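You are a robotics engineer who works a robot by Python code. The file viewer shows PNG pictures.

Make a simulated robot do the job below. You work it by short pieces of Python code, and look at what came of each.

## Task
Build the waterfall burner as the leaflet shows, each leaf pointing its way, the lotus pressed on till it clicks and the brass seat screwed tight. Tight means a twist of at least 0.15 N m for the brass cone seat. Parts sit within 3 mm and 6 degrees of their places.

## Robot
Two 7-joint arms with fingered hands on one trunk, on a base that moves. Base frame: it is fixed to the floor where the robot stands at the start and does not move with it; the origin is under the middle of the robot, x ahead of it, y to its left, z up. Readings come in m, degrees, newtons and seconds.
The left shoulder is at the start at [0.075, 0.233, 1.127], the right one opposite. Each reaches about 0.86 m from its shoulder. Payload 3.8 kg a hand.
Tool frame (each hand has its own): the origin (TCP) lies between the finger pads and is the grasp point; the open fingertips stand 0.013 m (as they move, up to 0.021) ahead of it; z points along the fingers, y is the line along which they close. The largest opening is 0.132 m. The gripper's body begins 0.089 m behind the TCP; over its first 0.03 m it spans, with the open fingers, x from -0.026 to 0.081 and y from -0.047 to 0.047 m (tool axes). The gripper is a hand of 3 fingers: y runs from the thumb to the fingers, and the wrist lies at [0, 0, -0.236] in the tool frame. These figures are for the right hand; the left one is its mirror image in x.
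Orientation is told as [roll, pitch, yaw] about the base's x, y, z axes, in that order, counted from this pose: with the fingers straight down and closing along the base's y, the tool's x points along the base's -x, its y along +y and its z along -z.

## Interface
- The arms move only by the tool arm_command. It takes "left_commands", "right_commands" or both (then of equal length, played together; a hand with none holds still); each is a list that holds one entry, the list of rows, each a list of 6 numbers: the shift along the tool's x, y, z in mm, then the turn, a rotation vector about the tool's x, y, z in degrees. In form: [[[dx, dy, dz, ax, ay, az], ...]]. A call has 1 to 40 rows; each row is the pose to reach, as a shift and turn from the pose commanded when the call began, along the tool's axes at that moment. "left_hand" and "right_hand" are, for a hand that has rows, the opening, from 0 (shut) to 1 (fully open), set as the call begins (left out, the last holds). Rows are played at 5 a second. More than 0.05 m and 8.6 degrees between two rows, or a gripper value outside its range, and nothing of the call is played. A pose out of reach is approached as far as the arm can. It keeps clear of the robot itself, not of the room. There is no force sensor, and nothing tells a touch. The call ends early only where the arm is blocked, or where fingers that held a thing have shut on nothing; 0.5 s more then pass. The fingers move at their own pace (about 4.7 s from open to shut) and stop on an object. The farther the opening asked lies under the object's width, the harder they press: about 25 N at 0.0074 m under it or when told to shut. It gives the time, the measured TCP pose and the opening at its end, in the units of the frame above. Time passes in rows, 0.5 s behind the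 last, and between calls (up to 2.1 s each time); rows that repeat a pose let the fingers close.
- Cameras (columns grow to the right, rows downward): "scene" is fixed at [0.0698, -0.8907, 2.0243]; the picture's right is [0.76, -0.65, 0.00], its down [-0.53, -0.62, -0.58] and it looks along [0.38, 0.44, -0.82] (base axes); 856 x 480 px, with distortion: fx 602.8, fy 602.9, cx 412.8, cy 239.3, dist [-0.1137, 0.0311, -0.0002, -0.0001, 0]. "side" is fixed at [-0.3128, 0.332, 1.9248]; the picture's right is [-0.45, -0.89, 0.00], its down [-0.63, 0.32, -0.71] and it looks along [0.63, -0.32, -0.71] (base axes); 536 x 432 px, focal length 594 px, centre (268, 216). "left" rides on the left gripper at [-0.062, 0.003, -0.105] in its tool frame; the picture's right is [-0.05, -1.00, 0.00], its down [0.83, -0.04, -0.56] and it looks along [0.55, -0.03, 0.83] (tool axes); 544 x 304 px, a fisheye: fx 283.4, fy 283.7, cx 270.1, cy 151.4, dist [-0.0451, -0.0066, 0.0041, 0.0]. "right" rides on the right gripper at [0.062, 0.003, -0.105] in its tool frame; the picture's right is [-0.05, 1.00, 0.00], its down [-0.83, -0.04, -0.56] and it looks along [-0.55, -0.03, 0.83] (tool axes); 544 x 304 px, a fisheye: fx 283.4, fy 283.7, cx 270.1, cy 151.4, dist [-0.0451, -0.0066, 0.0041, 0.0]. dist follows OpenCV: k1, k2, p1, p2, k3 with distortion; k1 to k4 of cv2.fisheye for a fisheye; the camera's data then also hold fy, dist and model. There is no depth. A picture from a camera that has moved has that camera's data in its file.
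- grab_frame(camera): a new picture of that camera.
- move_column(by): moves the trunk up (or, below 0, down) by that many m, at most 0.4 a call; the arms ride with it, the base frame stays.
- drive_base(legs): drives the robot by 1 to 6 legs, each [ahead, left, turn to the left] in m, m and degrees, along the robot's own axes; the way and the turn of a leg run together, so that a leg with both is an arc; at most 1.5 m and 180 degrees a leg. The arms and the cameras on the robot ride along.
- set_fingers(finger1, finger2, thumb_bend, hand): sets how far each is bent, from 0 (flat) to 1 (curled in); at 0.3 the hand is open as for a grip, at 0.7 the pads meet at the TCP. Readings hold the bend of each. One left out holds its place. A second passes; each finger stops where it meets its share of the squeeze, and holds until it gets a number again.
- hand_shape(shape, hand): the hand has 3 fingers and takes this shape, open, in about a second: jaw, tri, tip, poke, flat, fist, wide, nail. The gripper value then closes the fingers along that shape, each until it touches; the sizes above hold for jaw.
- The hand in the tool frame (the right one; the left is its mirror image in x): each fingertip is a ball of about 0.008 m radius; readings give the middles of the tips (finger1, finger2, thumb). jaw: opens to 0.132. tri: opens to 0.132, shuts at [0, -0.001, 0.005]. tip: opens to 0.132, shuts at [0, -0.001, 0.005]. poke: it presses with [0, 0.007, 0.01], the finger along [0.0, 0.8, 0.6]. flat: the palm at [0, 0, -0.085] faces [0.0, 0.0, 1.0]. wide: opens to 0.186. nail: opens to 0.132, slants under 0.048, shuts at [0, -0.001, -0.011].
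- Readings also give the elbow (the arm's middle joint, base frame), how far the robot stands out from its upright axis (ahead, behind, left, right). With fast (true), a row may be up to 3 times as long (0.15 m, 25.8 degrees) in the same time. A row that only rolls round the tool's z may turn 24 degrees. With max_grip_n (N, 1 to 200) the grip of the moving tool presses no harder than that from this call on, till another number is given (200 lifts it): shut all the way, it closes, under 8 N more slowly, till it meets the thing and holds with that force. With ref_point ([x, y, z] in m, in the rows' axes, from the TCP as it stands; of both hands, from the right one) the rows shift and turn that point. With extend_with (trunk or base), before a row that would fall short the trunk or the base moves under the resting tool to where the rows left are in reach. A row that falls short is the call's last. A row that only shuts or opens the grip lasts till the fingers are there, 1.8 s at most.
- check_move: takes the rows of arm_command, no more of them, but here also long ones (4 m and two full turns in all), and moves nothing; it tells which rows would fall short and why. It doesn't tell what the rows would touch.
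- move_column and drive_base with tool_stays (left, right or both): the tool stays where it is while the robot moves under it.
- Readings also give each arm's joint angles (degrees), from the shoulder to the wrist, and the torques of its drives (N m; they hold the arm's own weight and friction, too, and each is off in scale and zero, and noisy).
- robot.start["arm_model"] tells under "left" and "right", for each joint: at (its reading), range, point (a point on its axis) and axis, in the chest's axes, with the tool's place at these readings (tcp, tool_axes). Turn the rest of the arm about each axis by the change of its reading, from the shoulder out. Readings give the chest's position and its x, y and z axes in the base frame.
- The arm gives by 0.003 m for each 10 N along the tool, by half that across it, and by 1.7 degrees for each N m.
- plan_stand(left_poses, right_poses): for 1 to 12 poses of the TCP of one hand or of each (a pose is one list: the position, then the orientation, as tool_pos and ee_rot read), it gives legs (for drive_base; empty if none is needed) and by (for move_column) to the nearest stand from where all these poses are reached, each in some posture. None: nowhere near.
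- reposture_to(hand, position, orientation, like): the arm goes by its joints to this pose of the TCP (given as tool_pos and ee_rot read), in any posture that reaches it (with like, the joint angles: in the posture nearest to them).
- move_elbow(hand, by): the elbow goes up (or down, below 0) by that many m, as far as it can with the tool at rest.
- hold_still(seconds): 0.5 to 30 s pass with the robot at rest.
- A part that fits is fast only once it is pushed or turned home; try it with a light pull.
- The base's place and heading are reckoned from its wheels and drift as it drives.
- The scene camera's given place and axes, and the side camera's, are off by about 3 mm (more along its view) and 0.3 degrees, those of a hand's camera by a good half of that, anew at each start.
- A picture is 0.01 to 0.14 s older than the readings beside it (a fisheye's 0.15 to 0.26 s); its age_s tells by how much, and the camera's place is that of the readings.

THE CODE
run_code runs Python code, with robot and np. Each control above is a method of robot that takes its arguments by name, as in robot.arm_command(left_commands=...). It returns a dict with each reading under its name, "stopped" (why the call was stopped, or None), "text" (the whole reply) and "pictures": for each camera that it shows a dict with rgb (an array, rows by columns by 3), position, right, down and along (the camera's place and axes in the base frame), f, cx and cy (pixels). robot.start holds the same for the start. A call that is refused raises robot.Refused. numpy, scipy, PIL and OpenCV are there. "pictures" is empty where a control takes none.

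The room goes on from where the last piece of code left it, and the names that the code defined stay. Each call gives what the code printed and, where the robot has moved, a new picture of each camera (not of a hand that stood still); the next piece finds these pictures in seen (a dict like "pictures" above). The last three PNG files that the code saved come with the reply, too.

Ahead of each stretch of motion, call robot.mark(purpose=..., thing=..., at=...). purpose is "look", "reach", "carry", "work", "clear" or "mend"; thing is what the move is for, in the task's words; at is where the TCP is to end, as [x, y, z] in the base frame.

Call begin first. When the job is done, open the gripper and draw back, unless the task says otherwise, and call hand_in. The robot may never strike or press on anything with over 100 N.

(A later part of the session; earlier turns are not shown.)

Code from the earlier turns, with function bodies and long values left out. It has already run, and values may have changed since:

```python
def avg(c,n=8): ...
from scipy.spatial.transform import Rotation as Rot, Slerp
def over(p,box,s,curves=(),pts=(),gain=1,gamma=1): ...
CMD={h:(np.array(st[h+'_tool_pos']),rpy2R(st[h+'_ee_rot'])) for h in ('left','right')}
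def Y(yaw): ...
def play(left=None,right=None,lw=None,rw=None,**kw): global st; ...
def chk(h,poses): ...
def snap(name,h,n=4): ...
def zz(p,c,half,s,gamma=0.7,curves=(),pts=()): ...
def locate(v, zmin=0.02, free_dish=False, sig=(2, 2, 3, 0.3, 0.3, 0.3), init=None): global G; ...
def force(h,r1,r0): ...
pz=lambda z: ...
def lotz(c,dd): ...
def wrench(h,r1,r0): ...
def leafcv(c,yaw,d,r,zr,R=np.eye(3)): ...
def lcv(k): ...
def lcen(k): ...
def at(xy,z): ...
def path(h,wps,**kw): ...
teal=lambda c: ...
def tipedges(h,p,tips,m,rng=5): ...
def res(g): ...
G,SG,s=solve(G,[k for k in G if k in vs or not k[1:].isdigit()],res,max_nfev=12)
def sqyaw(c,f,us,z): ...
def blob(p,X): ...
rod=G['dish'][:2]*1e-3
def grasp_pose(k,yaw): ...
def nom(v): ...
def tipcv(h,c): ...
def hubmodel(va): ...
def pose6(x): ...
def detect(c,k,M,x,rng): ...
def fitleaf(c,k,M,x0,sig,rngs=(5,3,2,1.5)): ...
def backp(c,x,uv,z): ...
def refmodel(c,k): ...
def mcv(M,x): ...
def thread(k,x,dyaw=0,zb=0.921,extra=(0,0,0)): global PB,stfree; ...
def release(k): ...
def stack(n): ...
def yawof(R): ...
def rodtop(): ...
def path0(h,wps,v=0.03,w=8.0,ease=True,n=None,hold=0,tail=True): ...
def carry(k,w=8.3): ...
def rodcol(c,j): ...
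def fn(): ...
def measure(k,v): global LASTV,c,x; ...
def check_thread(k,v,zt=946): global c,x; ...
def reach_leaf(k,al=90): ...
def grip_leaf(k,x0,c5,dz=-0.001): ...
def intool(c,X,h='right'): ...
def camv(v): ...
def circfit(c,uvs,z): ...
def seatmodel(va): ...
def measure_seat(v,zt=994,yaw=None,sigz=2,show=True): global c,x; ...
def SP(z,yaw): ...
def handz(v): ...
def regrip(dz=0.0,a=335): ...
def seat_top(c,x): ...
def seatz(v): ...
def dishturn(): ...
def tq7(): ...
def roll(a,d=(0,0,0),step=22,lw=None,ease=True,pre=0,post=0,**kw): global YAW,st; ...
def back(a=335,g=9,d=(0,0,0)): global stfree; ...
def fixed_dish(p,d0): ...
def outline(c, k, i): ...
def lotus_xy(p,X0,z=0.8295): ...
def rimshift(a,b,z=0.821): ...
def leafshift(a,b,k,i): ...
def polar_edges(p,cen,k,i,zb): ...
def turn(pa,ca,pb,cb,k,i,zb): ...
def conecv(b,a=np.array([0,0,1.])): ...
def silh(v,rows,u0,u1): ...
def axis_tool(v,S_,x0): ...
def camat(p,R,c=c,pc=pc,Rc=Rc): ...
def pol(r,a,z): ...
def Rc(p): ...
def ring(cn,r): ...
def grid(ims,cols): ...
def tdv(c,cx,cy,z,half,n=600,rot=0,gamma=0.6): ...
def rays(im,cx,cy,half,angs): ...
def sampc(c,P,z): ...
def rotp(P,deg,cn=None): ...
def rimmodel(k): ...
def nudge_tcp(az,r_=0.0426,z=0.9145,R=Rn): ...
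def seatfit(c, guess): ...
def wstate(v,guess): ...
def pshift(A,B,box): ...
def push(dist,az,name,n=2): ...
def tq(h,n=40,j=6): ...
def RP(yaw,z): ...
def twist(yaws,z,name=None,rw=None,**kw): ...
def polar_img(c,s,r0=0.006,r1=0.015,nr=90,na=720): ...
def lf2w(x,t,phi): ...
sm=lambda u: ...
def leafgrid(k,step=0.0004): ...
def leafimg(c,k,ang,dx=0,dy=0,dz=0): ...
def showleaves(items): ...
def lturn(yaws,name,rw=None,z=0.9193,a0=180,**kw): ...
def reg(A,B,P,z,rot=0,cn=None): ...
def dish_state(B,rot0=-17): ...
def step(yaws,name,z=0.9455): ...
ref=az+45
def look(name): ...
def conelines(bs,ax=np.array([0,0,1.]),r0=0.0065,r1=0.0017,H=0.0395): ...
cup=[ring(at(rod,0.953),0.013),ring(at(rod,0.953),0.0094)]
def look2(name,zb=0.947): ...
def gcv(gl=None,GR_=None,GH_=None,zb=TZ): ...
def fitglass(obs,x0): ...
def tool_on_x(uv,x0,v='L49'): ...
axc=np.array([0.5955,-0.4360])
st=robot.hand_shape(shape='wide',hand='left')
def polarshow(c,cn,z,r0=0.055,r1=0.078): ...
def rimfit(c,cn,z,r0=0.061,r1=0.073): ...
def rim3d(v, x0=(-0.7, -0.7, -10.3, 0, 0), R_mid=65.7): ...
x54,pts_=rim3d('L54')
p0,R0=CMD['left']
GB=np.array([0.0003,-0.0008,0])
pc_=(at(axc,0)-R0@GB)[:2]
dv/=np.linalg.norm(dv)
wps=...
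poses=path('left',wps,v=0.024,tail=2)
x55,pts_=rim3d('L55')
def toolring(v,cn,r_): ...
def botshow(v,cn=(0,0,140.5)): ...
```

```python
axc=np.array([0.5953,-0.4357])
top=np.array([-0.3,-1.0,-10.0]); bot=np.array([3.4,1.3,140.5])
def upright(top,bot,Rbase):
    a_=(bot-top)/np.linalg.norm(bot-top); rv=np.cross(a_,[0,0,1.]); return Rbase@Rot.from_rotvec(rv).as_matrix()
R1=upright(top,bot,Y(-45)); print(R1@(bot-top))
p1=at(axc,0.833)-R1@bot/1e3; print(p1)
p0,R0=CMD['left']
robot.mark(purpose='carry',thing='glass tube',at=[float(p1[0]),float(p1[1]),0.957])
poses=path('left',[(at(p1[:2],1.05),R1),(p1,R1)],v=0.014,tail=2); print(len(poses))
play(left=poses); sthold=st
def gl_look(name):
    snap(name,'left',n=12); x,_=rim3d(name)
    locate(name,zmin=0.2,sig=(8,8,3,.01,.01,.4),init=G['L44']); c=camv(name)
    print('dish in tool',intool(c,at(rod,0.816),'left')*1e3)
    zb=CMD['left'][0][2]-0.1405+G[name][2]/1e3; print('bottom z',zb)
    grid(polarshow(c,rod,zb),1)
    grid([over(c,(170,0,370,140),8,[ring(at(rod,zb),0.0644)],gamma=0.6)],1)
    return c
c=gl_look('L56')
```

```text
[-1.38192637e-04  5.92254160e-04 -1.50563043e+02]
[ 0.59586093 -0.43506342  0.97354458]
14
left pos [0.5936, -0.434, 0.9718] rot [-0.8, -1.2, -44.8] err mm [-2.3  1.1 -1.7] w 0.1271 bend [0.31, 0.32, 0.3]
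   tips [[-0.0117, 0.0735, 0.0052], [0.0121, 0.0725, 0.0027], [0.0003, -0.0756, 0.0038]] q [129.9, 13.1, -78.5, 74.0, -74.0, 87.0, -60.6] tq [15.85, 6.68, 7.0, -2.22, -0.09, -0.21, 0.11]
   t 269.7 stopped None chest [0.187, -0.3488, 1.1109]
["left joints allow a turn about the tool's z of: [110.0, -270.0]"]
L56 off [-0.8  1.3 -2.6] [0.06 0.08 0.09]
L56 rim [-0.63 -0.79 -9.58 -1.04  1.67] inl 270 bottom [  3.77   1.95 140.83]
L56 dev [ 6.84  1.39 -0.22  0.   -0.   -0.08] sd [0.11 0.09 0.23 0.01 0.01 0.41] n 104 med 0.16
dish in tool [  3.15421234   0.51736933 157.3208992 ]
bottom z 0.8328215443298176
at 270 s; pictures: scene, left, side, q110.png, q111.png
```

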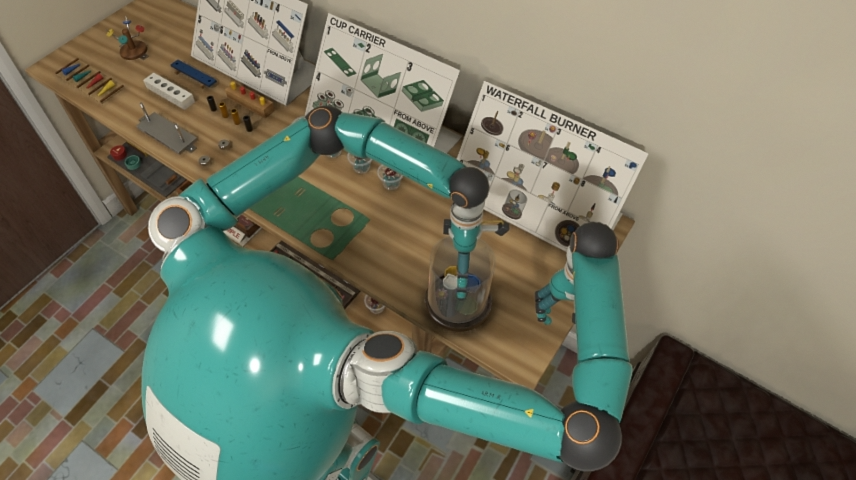

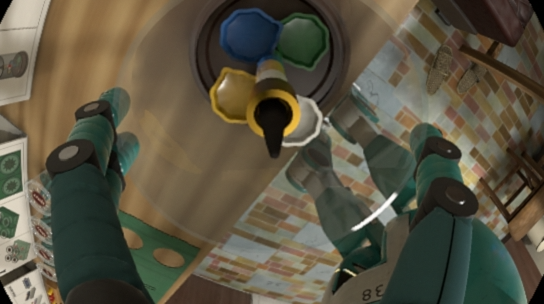

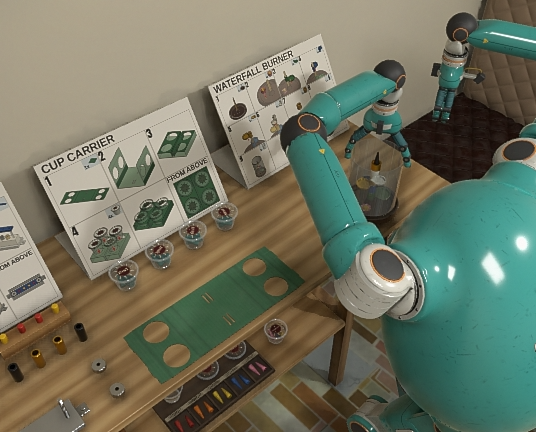

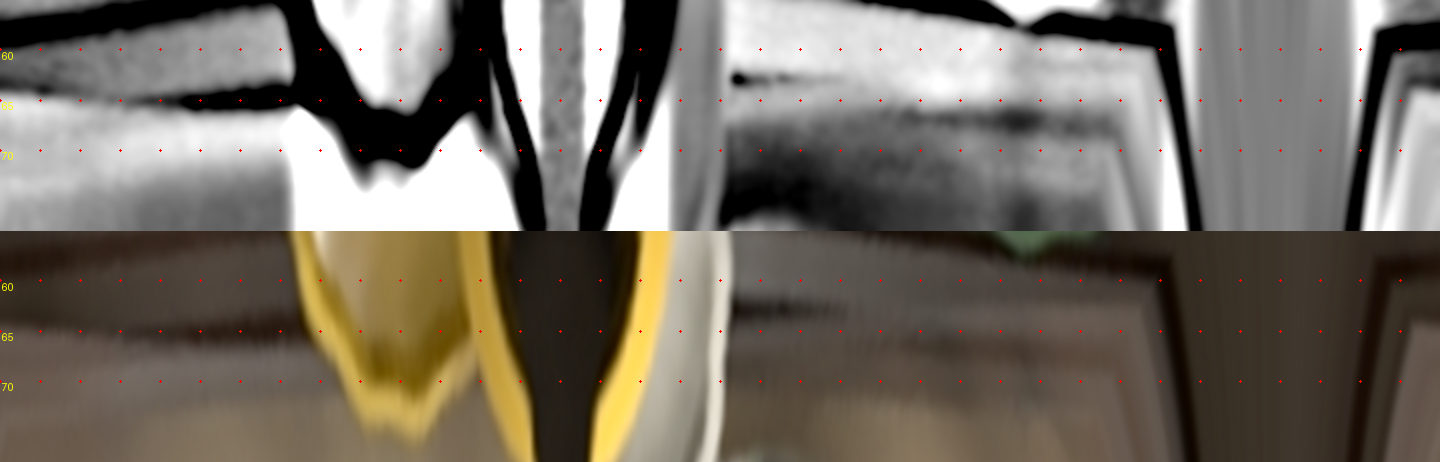

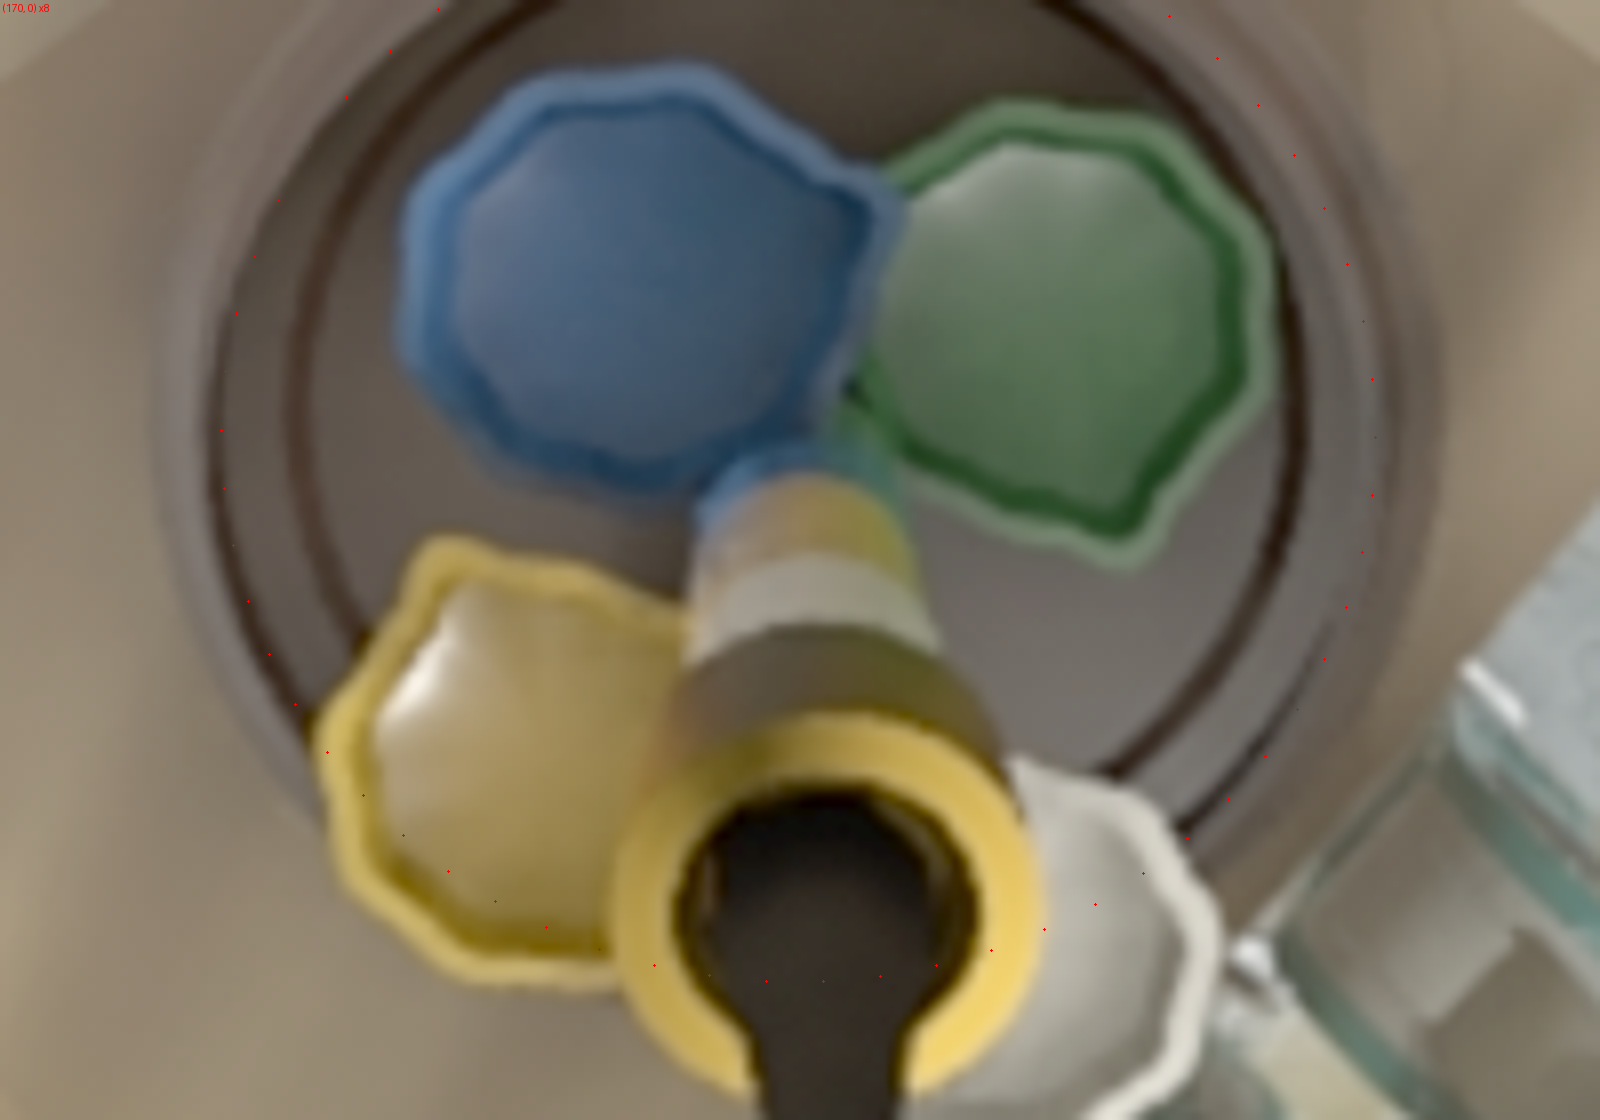

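```python
p0,R0=CMD['left']; p1=p0+np.array([-0.0002,-0.0021,-0.0176])
robot.mark(purpose='carry',thing='glass tube',at=[float(v) for v in p1])
poses=[(np.r_[p0[:2]+(p1-p0)[:2]*a_,p0[2]+(p1-p0)[2]*b_],R0) for a_,b_ in ((0.5,0.1),(1,0.3),(1,0.52),(1,0.7),(1,0.84),(1,0.94),(1,1),(1,1),(1,1))]
play(left=poses); print('force',force('left',st,sthold))
c=gl_look('L57')
```

```text
left pos [0.5939, -0.4343, 0.9576] rot [-0.7, -1.2, -44.8] err mm [-1.8  2.9  1.7] w 0.1272 bend [0.31, 0.32, 0.3]
   tips [[-0.0117, 0.0735, 0.0052], [0.0121, 0.0725, 0.0027], [0.0003, -0.0756, 0.0038]] q [129.6, 12.4, -80.3, 73.9, -74.0, 85.0, -60.6] tq [14.21, 4.59, 5.35, -1.79, 0.06, -0.4, 0.11]
   t 271.6 stopped None chest [0.1867, -0.3486, 1.1106]
["left joints allow a turn about the tool's z of: [110.0, -270.0]"]
force [0.3 1.1 6. ]
L57 off [-1.8  0.9  2.7] [0.03 0.06 0.12]
L57 rim [-0.5  -0.85 -9.9  -1.24  1.45] inl 301 bottom [  3.31   2.41 140.51]
L57 dev [ 7.09  1.19  2.05 -0.    0.    0.12] sd [0.09 0.09 0.18 0.01 0.01 0.43] n 102 med 0.12
dish in tool [  4.45409417   1.93361858 141.9392589 ]
bottom z 0.817495161433055
at 272 s; pictures: scene, left, side, q112.png, q113.png
```

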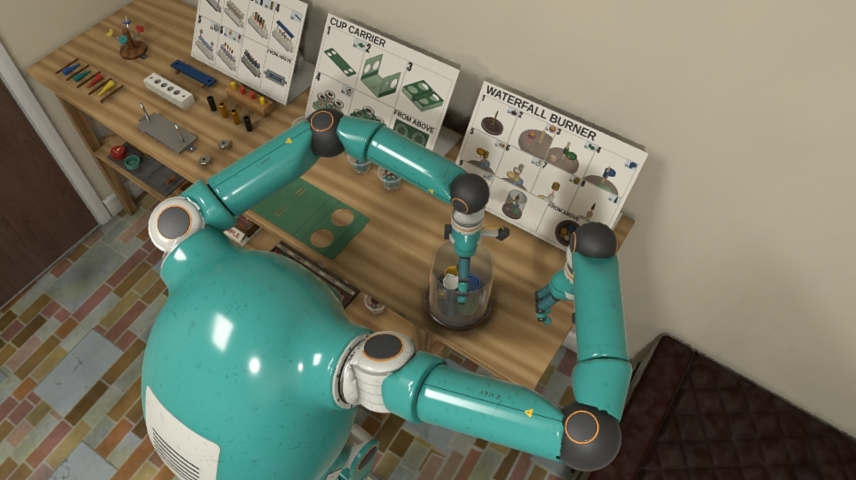

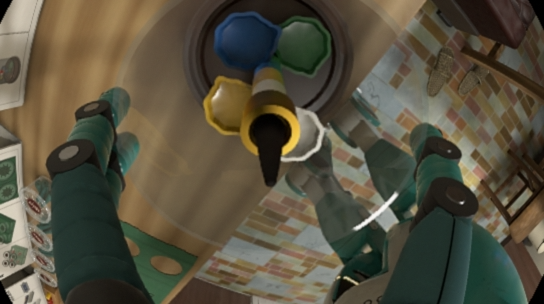

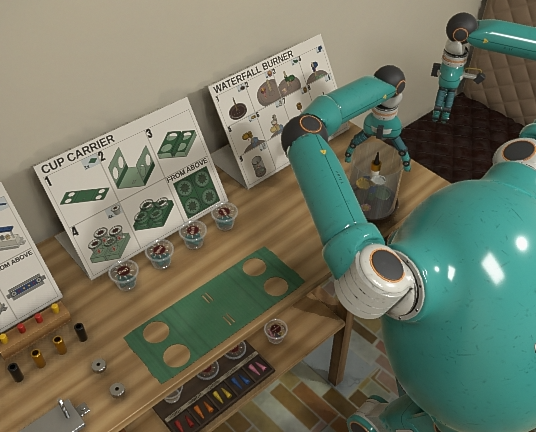

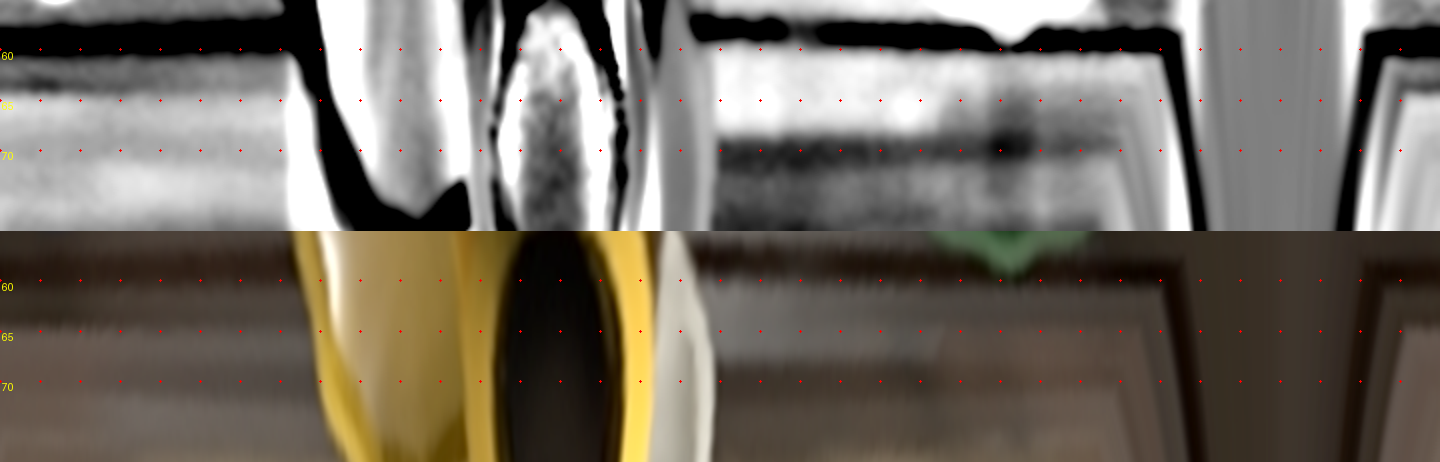

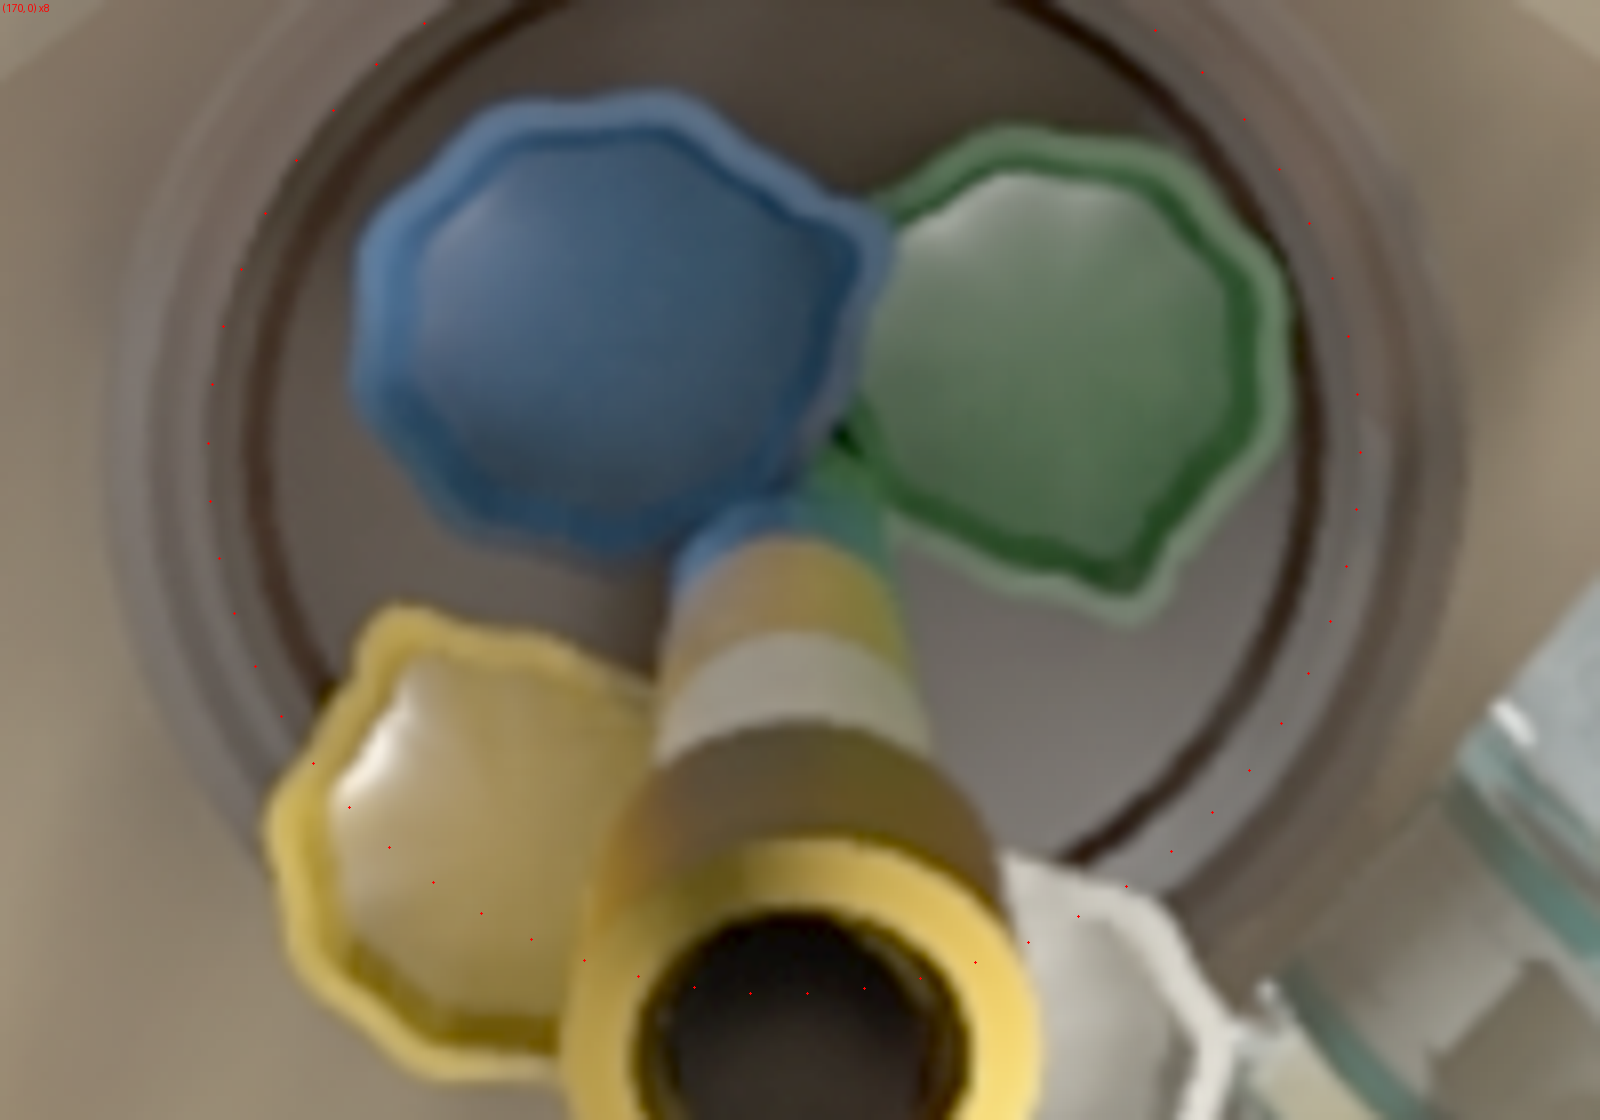

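```python
p0,R0=CMD['left']
pend=np.array([0.52,-0.22,1.06])
robot.mark(purpose='clear',thing='glass tube',at=[float(v) for v in pend])
play(left=[(p0,R0)]*2,lw=0.158)
snap('L58','left',n=12); locate('L58',zmin=0.2,sig=(8,8,3,.01,.01,.4),init=G['L57']); c=camv('L58')
dt=intool(c,at(rod,0.8165),'left')*1e3; tp=intool(c,at(rod,0.967),'left')*1e3; print('dish',dt,'ideal top',tp)
x58,_=rim3d('L58',(tp[0],tp[1],tp[2],-0.9,1.4))
grid(polarshow(c,rod,0.967)+polarshow(c,rod,0.8165),1)
grid(showleaves([('L58','green',ref-270),('L58','blue',ref-180),('L58','yellow',ref-90),('L55','white',ref)])+[zz(c,at(rod,0.965),60,4,0.5,cup+conelines(at(rod,0.9475),r0=0.007))],4)
```

```text
left pos [0.5949, -0.4352, 0.9537] rot [-0.9, -1.1, -44.8] err mm [-0.8  2.  -2.2] w 0.1551 bend [0.18, 0.18, 0.13]
   tips [[-0.0122, 0.0878, -0.0035], [0.011, 0.0875, -0.0031], [0.0002, -0.0882, -0.0037]] q [129.4, 12.3, -80.4, 74.0, -74.1, 84.8, -60.4] tq [15.37, 6.17, 6.42, -2.27, -0.06, -0.14, 0.08]
   t 273.3 stopped None chest [0.187, -0.3488, 1.1106]
["left joints allow a turn about the tool's z of: [110.0, -270.0]"]
L58 off [-1.6  0.  -0.9] [ 0.08 -0.06  0.21]
L58 dev [ 6.33  0.45 -0.4  -0.    0.    0.06] sd [0.09 0.08 0.18 0.01 0.01 0.41] n 104 med 0.13
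dish [  4.36257498   2.96051256 138.9800551 ] ideal top [  0.81213004   1.02488749 -11.4792576 ]
L58 rim [ -0.44   0.28 -12.32  -1.15   1.51] inl 324 bottom [  3.52   3.29 138.1 ]
at 273 s; pictures: scene, left, side, q114.png, q115.png
```

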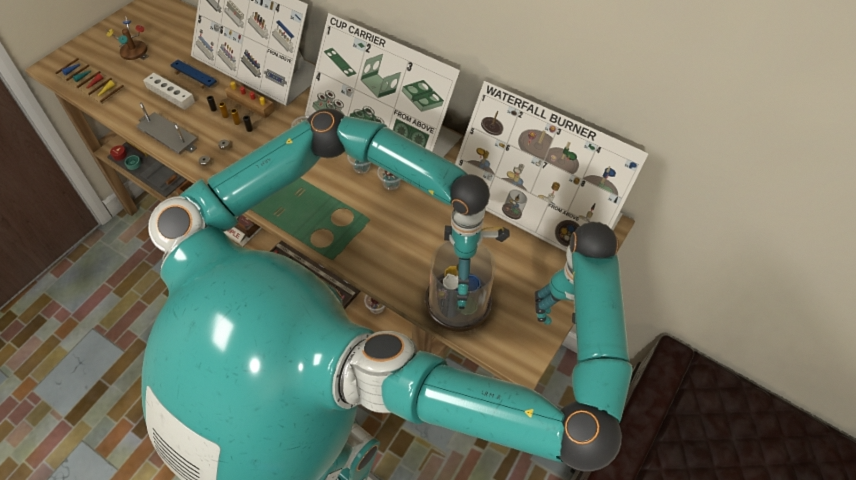

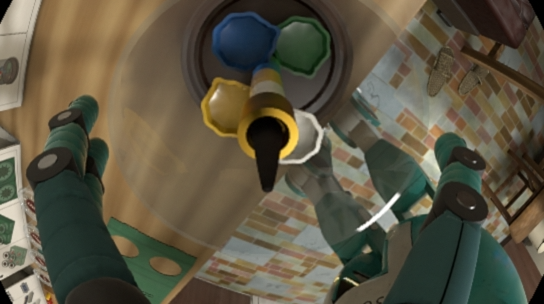

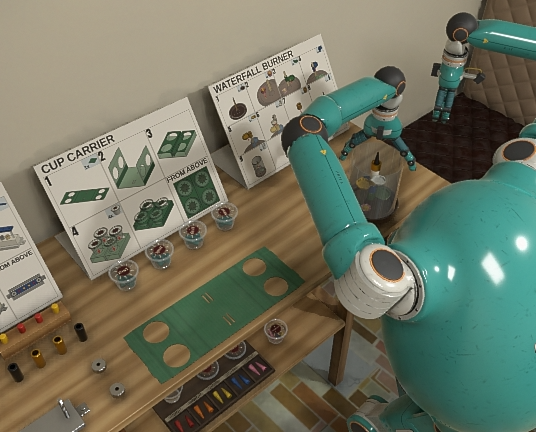

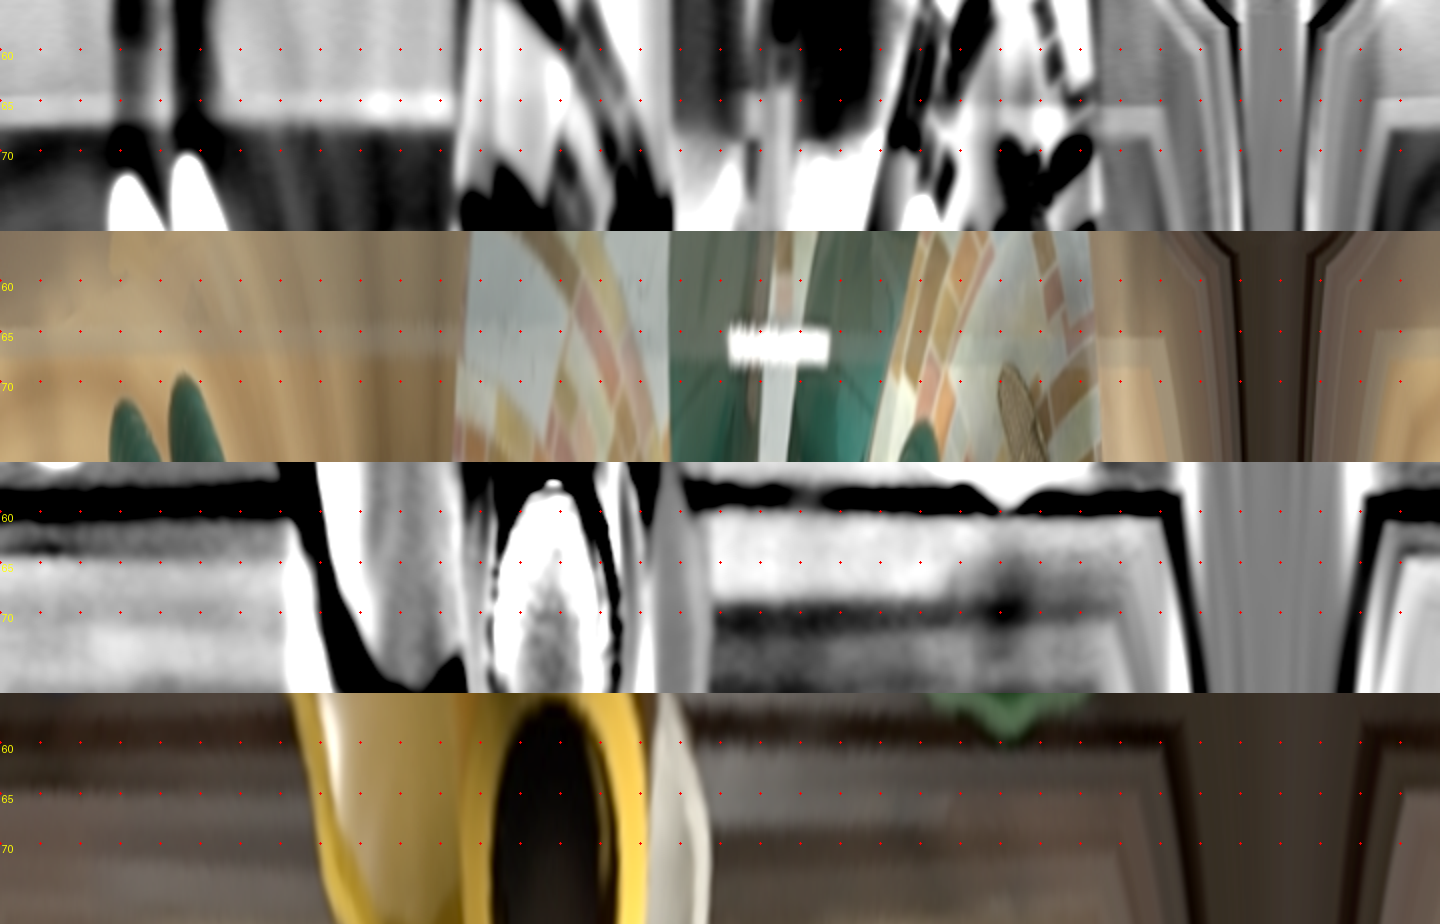

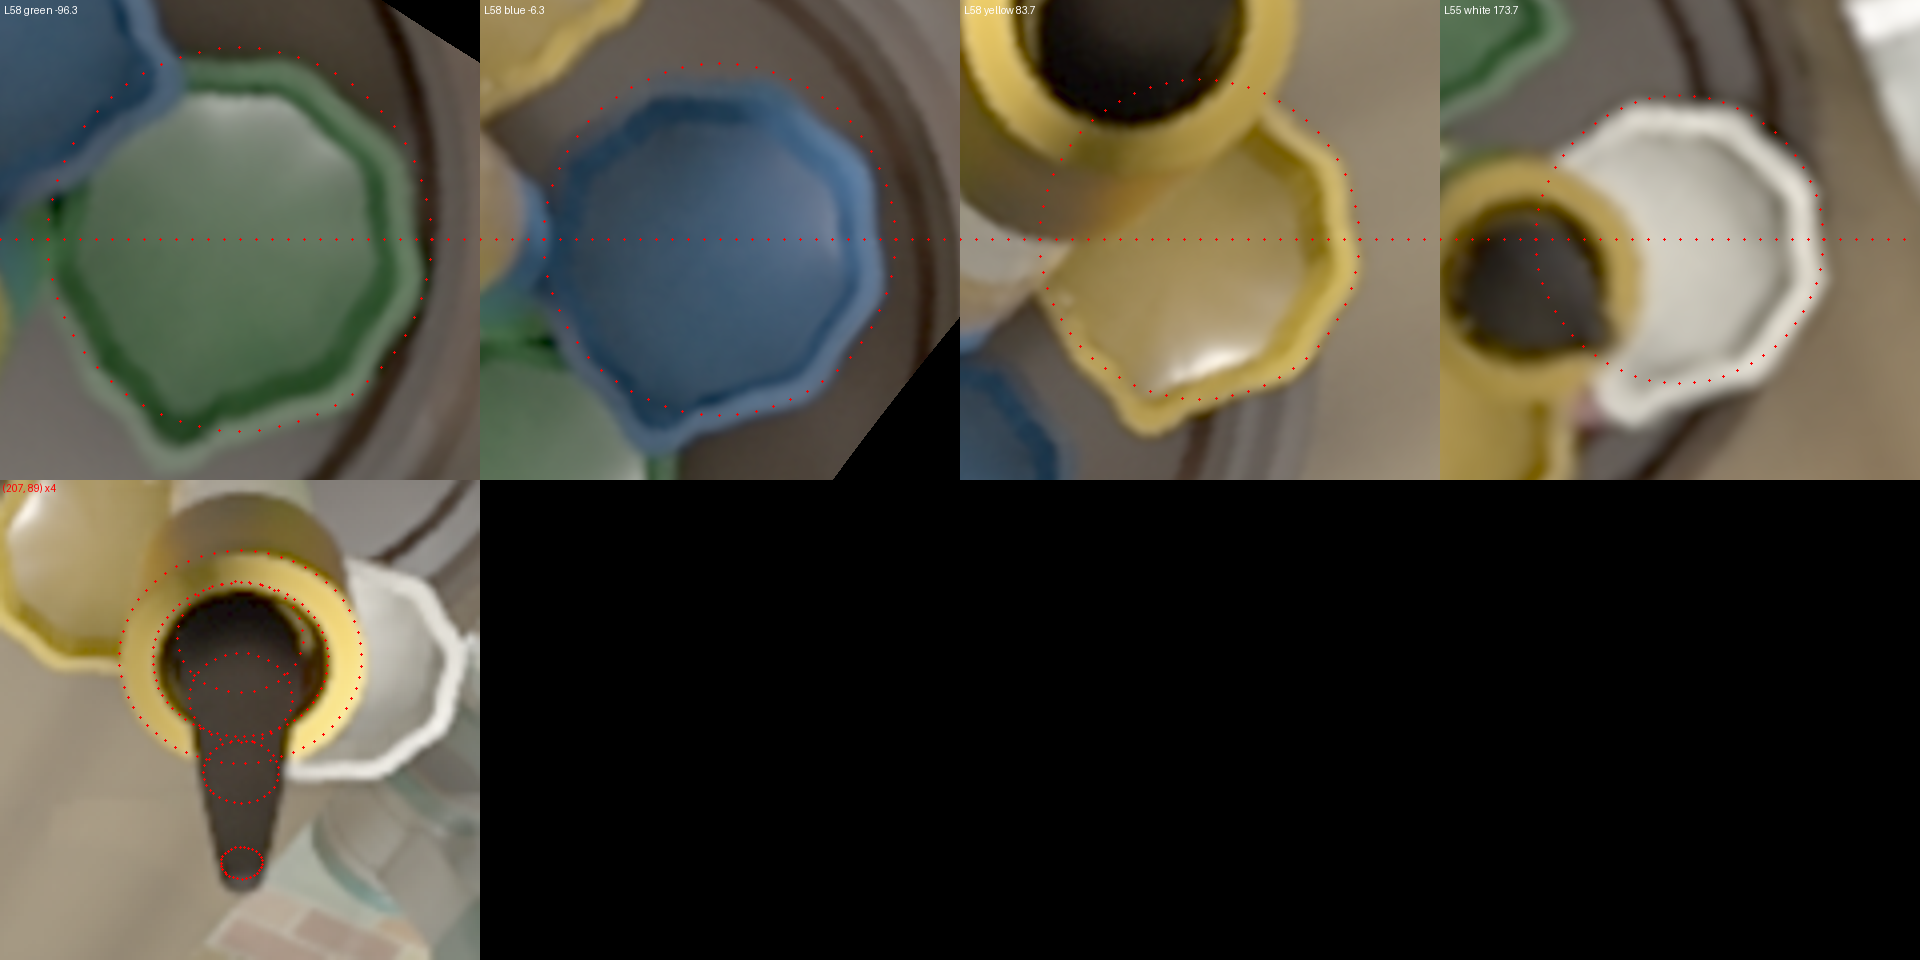

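```python
print(CMD['left'][0], CMD['right'][0])
p0=CMD['left'][0].copy()
pend=np.array([0.52,-0.22,1.06])
way=[(at(p0[:2],0.99),CMD['left'][1],0.015),(at(p0[:2],1.025),Y(-45),0.02),(np.array([0.585,-0.405,1.05]),Y(-45)),(pend,Y(-45))]
PL=path('left',way,v=0.035)
print(len(PL))
for q in PL: print(np.round(q[0],4))
print(chk('left',PL))
```

```text
[ 0.59566093 -0.43716342  0.95594458] [ 0.64 -0.66  1.01]
14
[ 0.5957 -0.4372  0.9601]
[ 0.5957 -0.4372  0.9693]
[ 0.5957 -0.4372  0.9848]
[ 0.5957 -0.4372  1.0028]
[ 0.5957 -0.4372  1.0232]
[ 0.5884 -0.4152  1.0464]
[ 0.5783 -0.3853  1.0525]
[ 0.5681 -0.3555  1.0554]
[ 0.5572 -0.3243  1.0575]
[ 0.5457 -0.2916  1.0589]
[ 0.5334 -0.2571  1.0597]
[ 0.5247 -0.2331  1.06  ]
[ 0.5203 -0.2207  1.06  ]
[ 0.52 -0.22  1.06]
every row is in reach
left fingertips at the last pose, as now bent (base frame): [[0.589, -0.166, 1.062], [0.572, -0.149, 1.062], [0.457, -0.281, 1.063]]
None
at 273 s; pictures: scene, side
```

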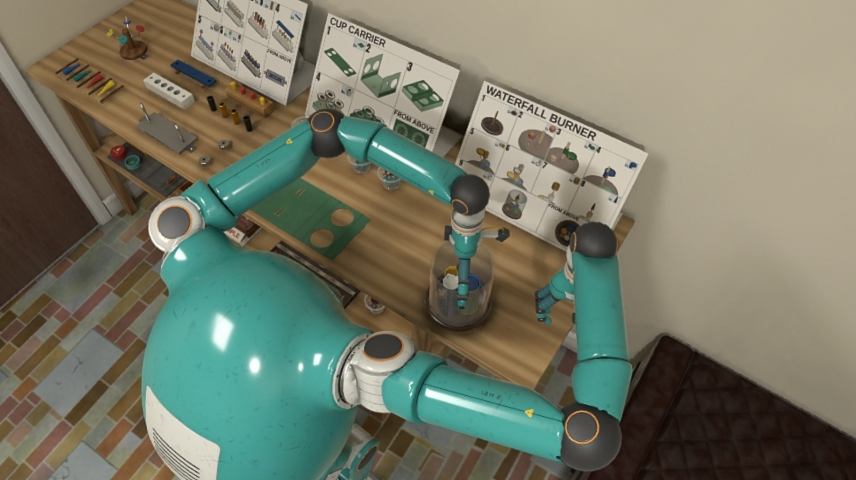

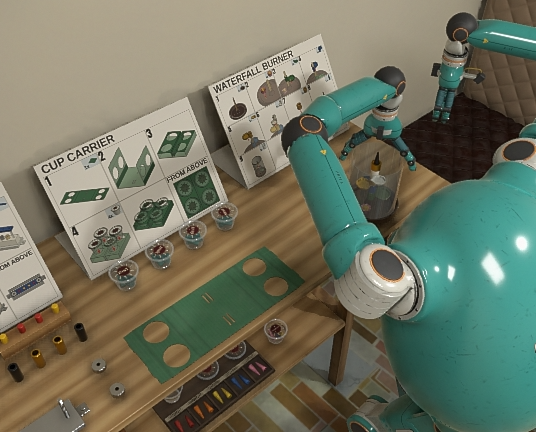

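```python
robot.mark(purpose='clear',thing='glass tube',at=[0.52,-0.22,1.06])
r=play(left=PL)
try:
    print(r['text'][:1200])
except Exception as e:
    print(type(r),e)
```

```text
left pos [0.5183, -0.2181, 1.0594] rot [-0.1, 0.0, -44.9] err mm [-1.7  1.9 -0.6] w 0.1548 bend [0.18, 0.18, 0.13]
   tips [[-0.0122, 0.0878, -0.0035], [0.0121, 0.0867, -0.0021], [0.0002, -0.0882, -0.0037]] q [127.7, 53.2, -69.9, 111.6, -64.6, 95.6, -59.7] tq [13.67, 2.81, 6.34, -2.91, 0.05, -0.03, 0.14]
   t 276.3 stopped None chest [0.1848, -0.3492, 1.1139]
["left joints allow a turn about the tool's z of: [120.0, -250.0]"]
time: 276.3
left_tool_pos: [0.5183, -0.2181, 1.0594]
left_ee_rot: [-0.1, 0.0, -44.9]
left_width: 0.1548
left_shape: wide
left_bend: [0.18, 0.18, 0.13]
left_fingertips: [[-0.0122, 0.0878, -0.0035], [0.0121, 0.0867, -0.0021], [0.0002, -0.0882, -0.0037]]
left_joint angles: [127.7, 53.2, -69.9, 111.6, -64.6, 95.6, -59.7]
left_joint torques: [13.67, 2.81, 6.34, -2.91, 0.05, -0.03, 0.14]
left_elbow: [0.4194, 0.0597, 1.2552]
right_tool_pos: [0.6401, -0.6607, 1.0101]
right_ee_rot: [0.2, -0.2, 46.1]
right_width: 0.0403
right_shape: jaw
right_bend: [0.58, 0.58, 0.58]
right_fingertips: [[0.0121, 0.0276, 0.0051], [-0.0121, 0.0286, 0.0052], [-0.001, -0.0284, 0.0038]]
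right_joint angles: [93.7, 109.9, -59.6, 114.3, -69.6, 93.3, 88.7]
right_joint torques: [6.59, 5.07, 6.14, -1.91, -0.01, 0.04, 0.01]
right_elbow: [0.4104, -0.8507, 1.217]
left joints allow a turn about the tool's z of: [120.0, -250.0]
trunk travel left (down, up): [-0.411, 0.071]
robot x, y, heading: [0.1592, -0.3575, 14.0]
stands out: [0.477, 0.28, 0.399, 0.615]
chest position: [0.1848, -0.3492, 1.1139]
chest axes: [[0.8991, 0.226, -0.3748], [-0.2438, 0.9698, 0.0], [0.3635, 0.0914, 0.9271]]
at 276 s; pictures: scene, left, side
```

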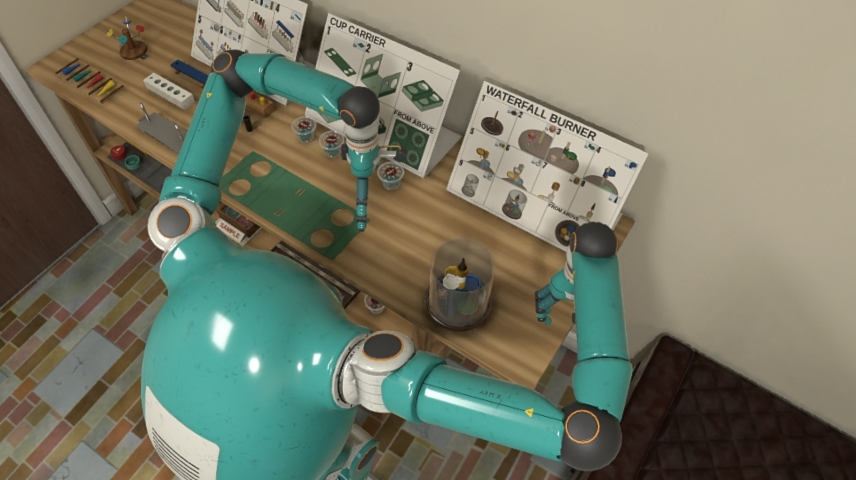

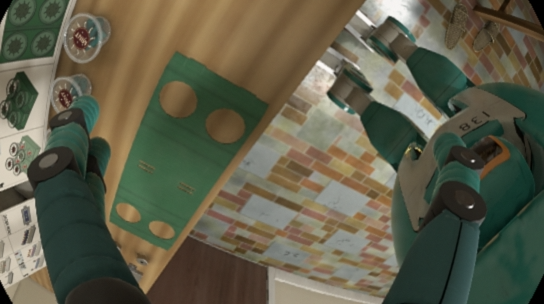

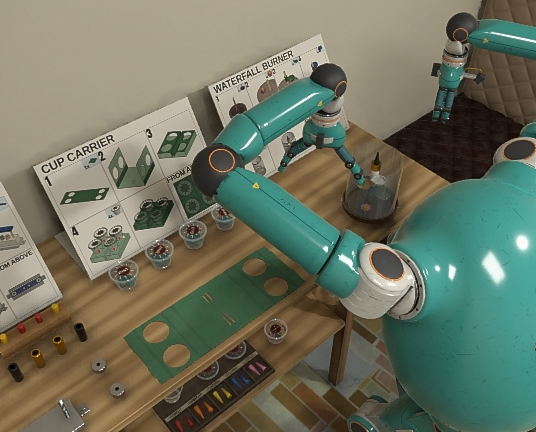

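```python
import inspect, cv2
from PIL import Image
def mean_img(cam,n=12):
    return np.mean([robot.grab_frame(camera=cam)['pictures'][cam]['rgb'].astype(float) for _ in range(n)],axis=0)
A=mean_img('scene'); B=mean_img('side')
def cropz(im,box,s,g=0.7):
    c=im[box[1]:box[3],box[0]:box[2]]
    c=255*(np.clip(c,0,255)/255)**g
    return np.clip(cv2.resize(c,None,fx=s,fy=s,interpolation=cv2.INTER_CUBIC),0,255).astype(np.uint8)
a=cropz(A,(415,235,505,340),8); b=cropz(B,(330,125,420,230),8)
Image.fromarray(np.hstack([a,b])).save('final_burner.png')
Image.fromarray(cropz(A,(440,75,655,260),6,0.9)).save('final_leaflet.png')
```

```text
at 276 s; pictures: final_burner.png, final_leaflet.png
```

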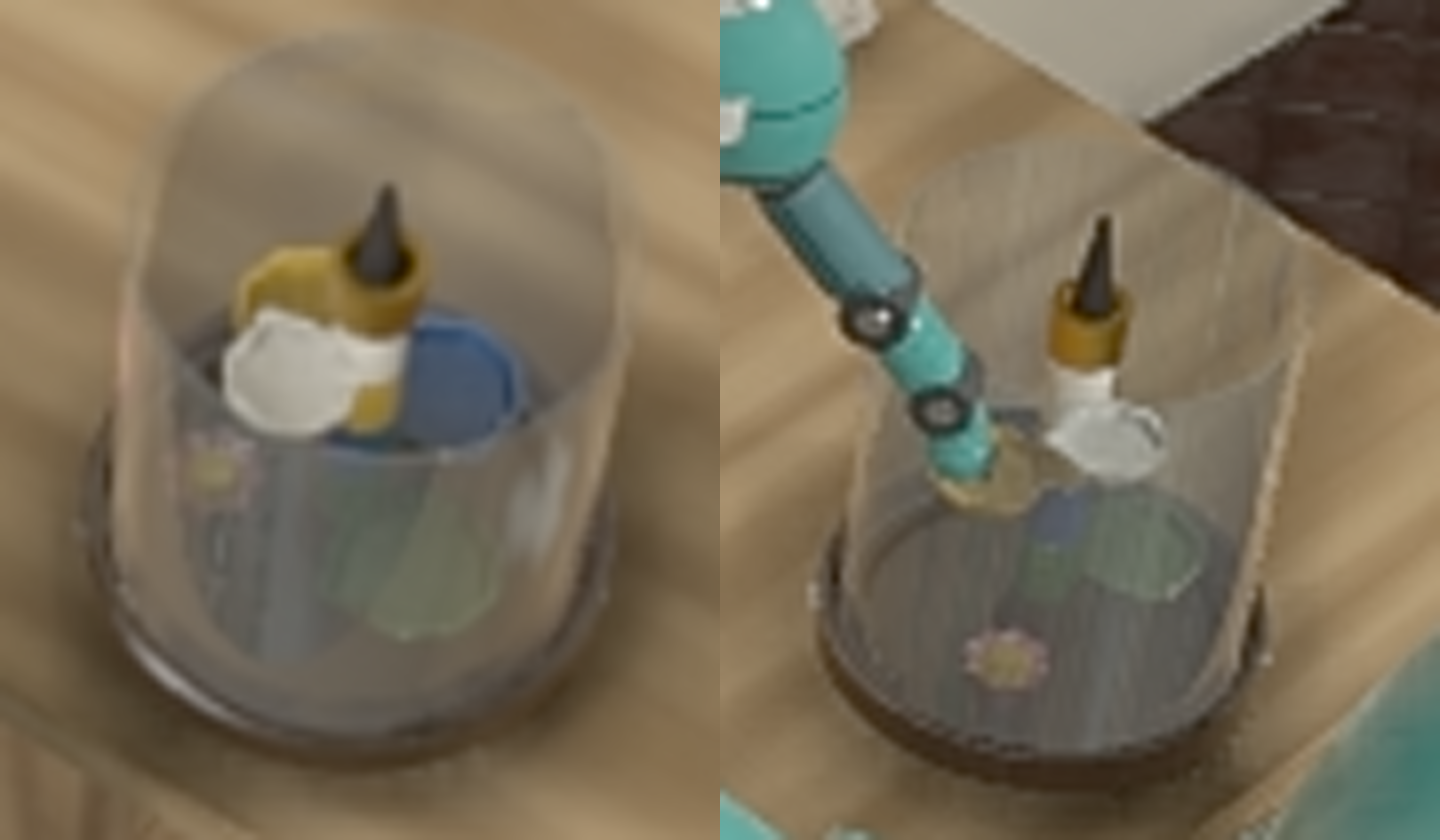

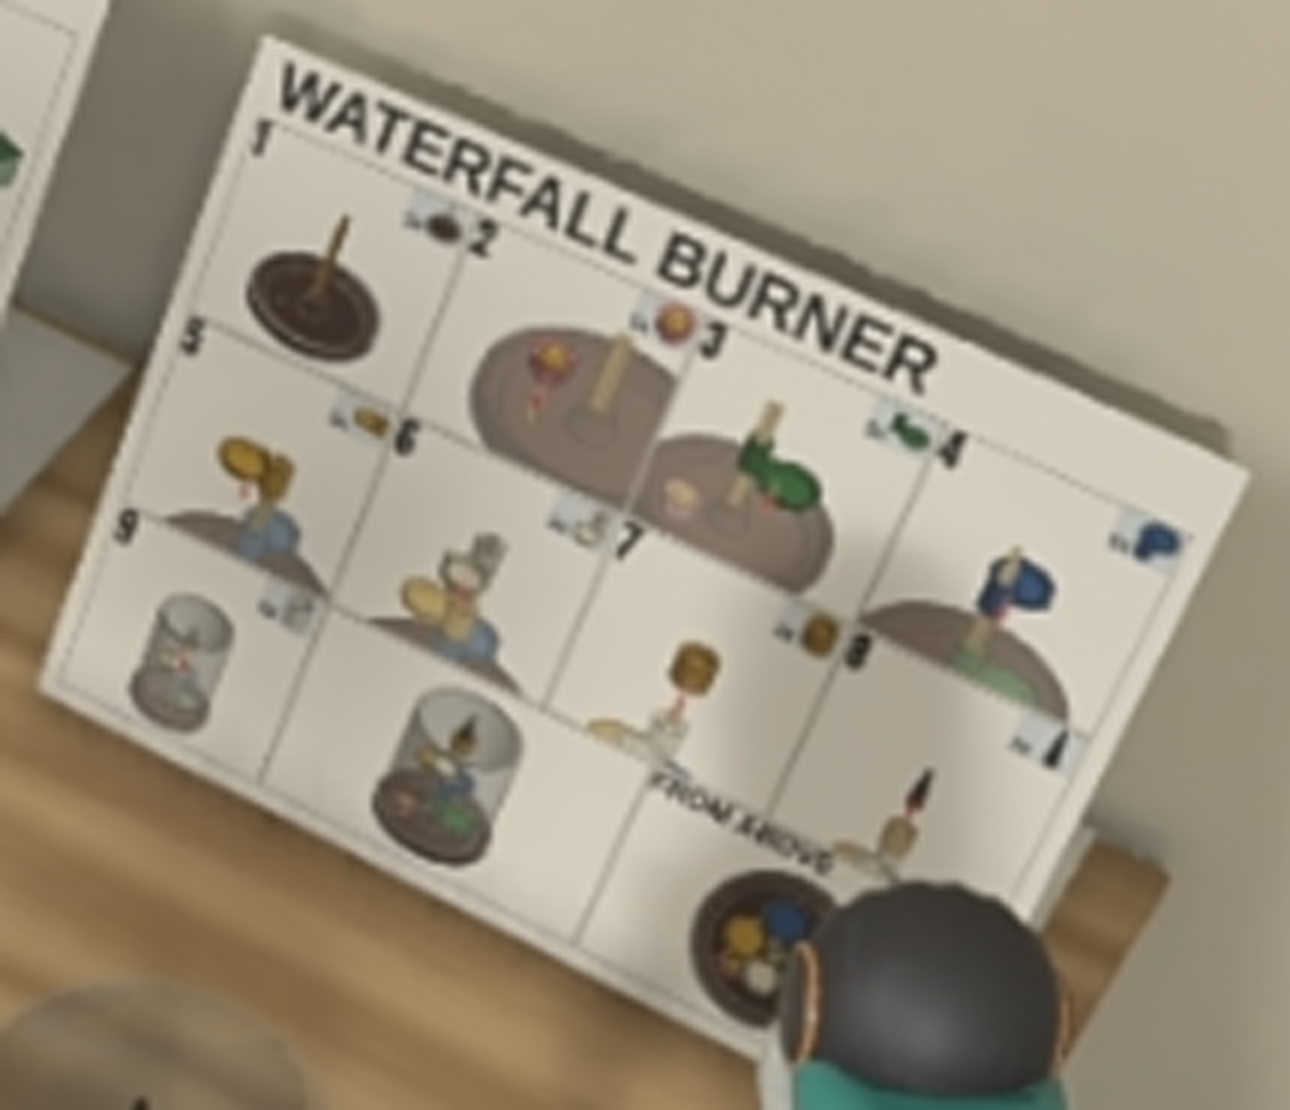

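Request:
hand_in()

```text
Handed in.
```

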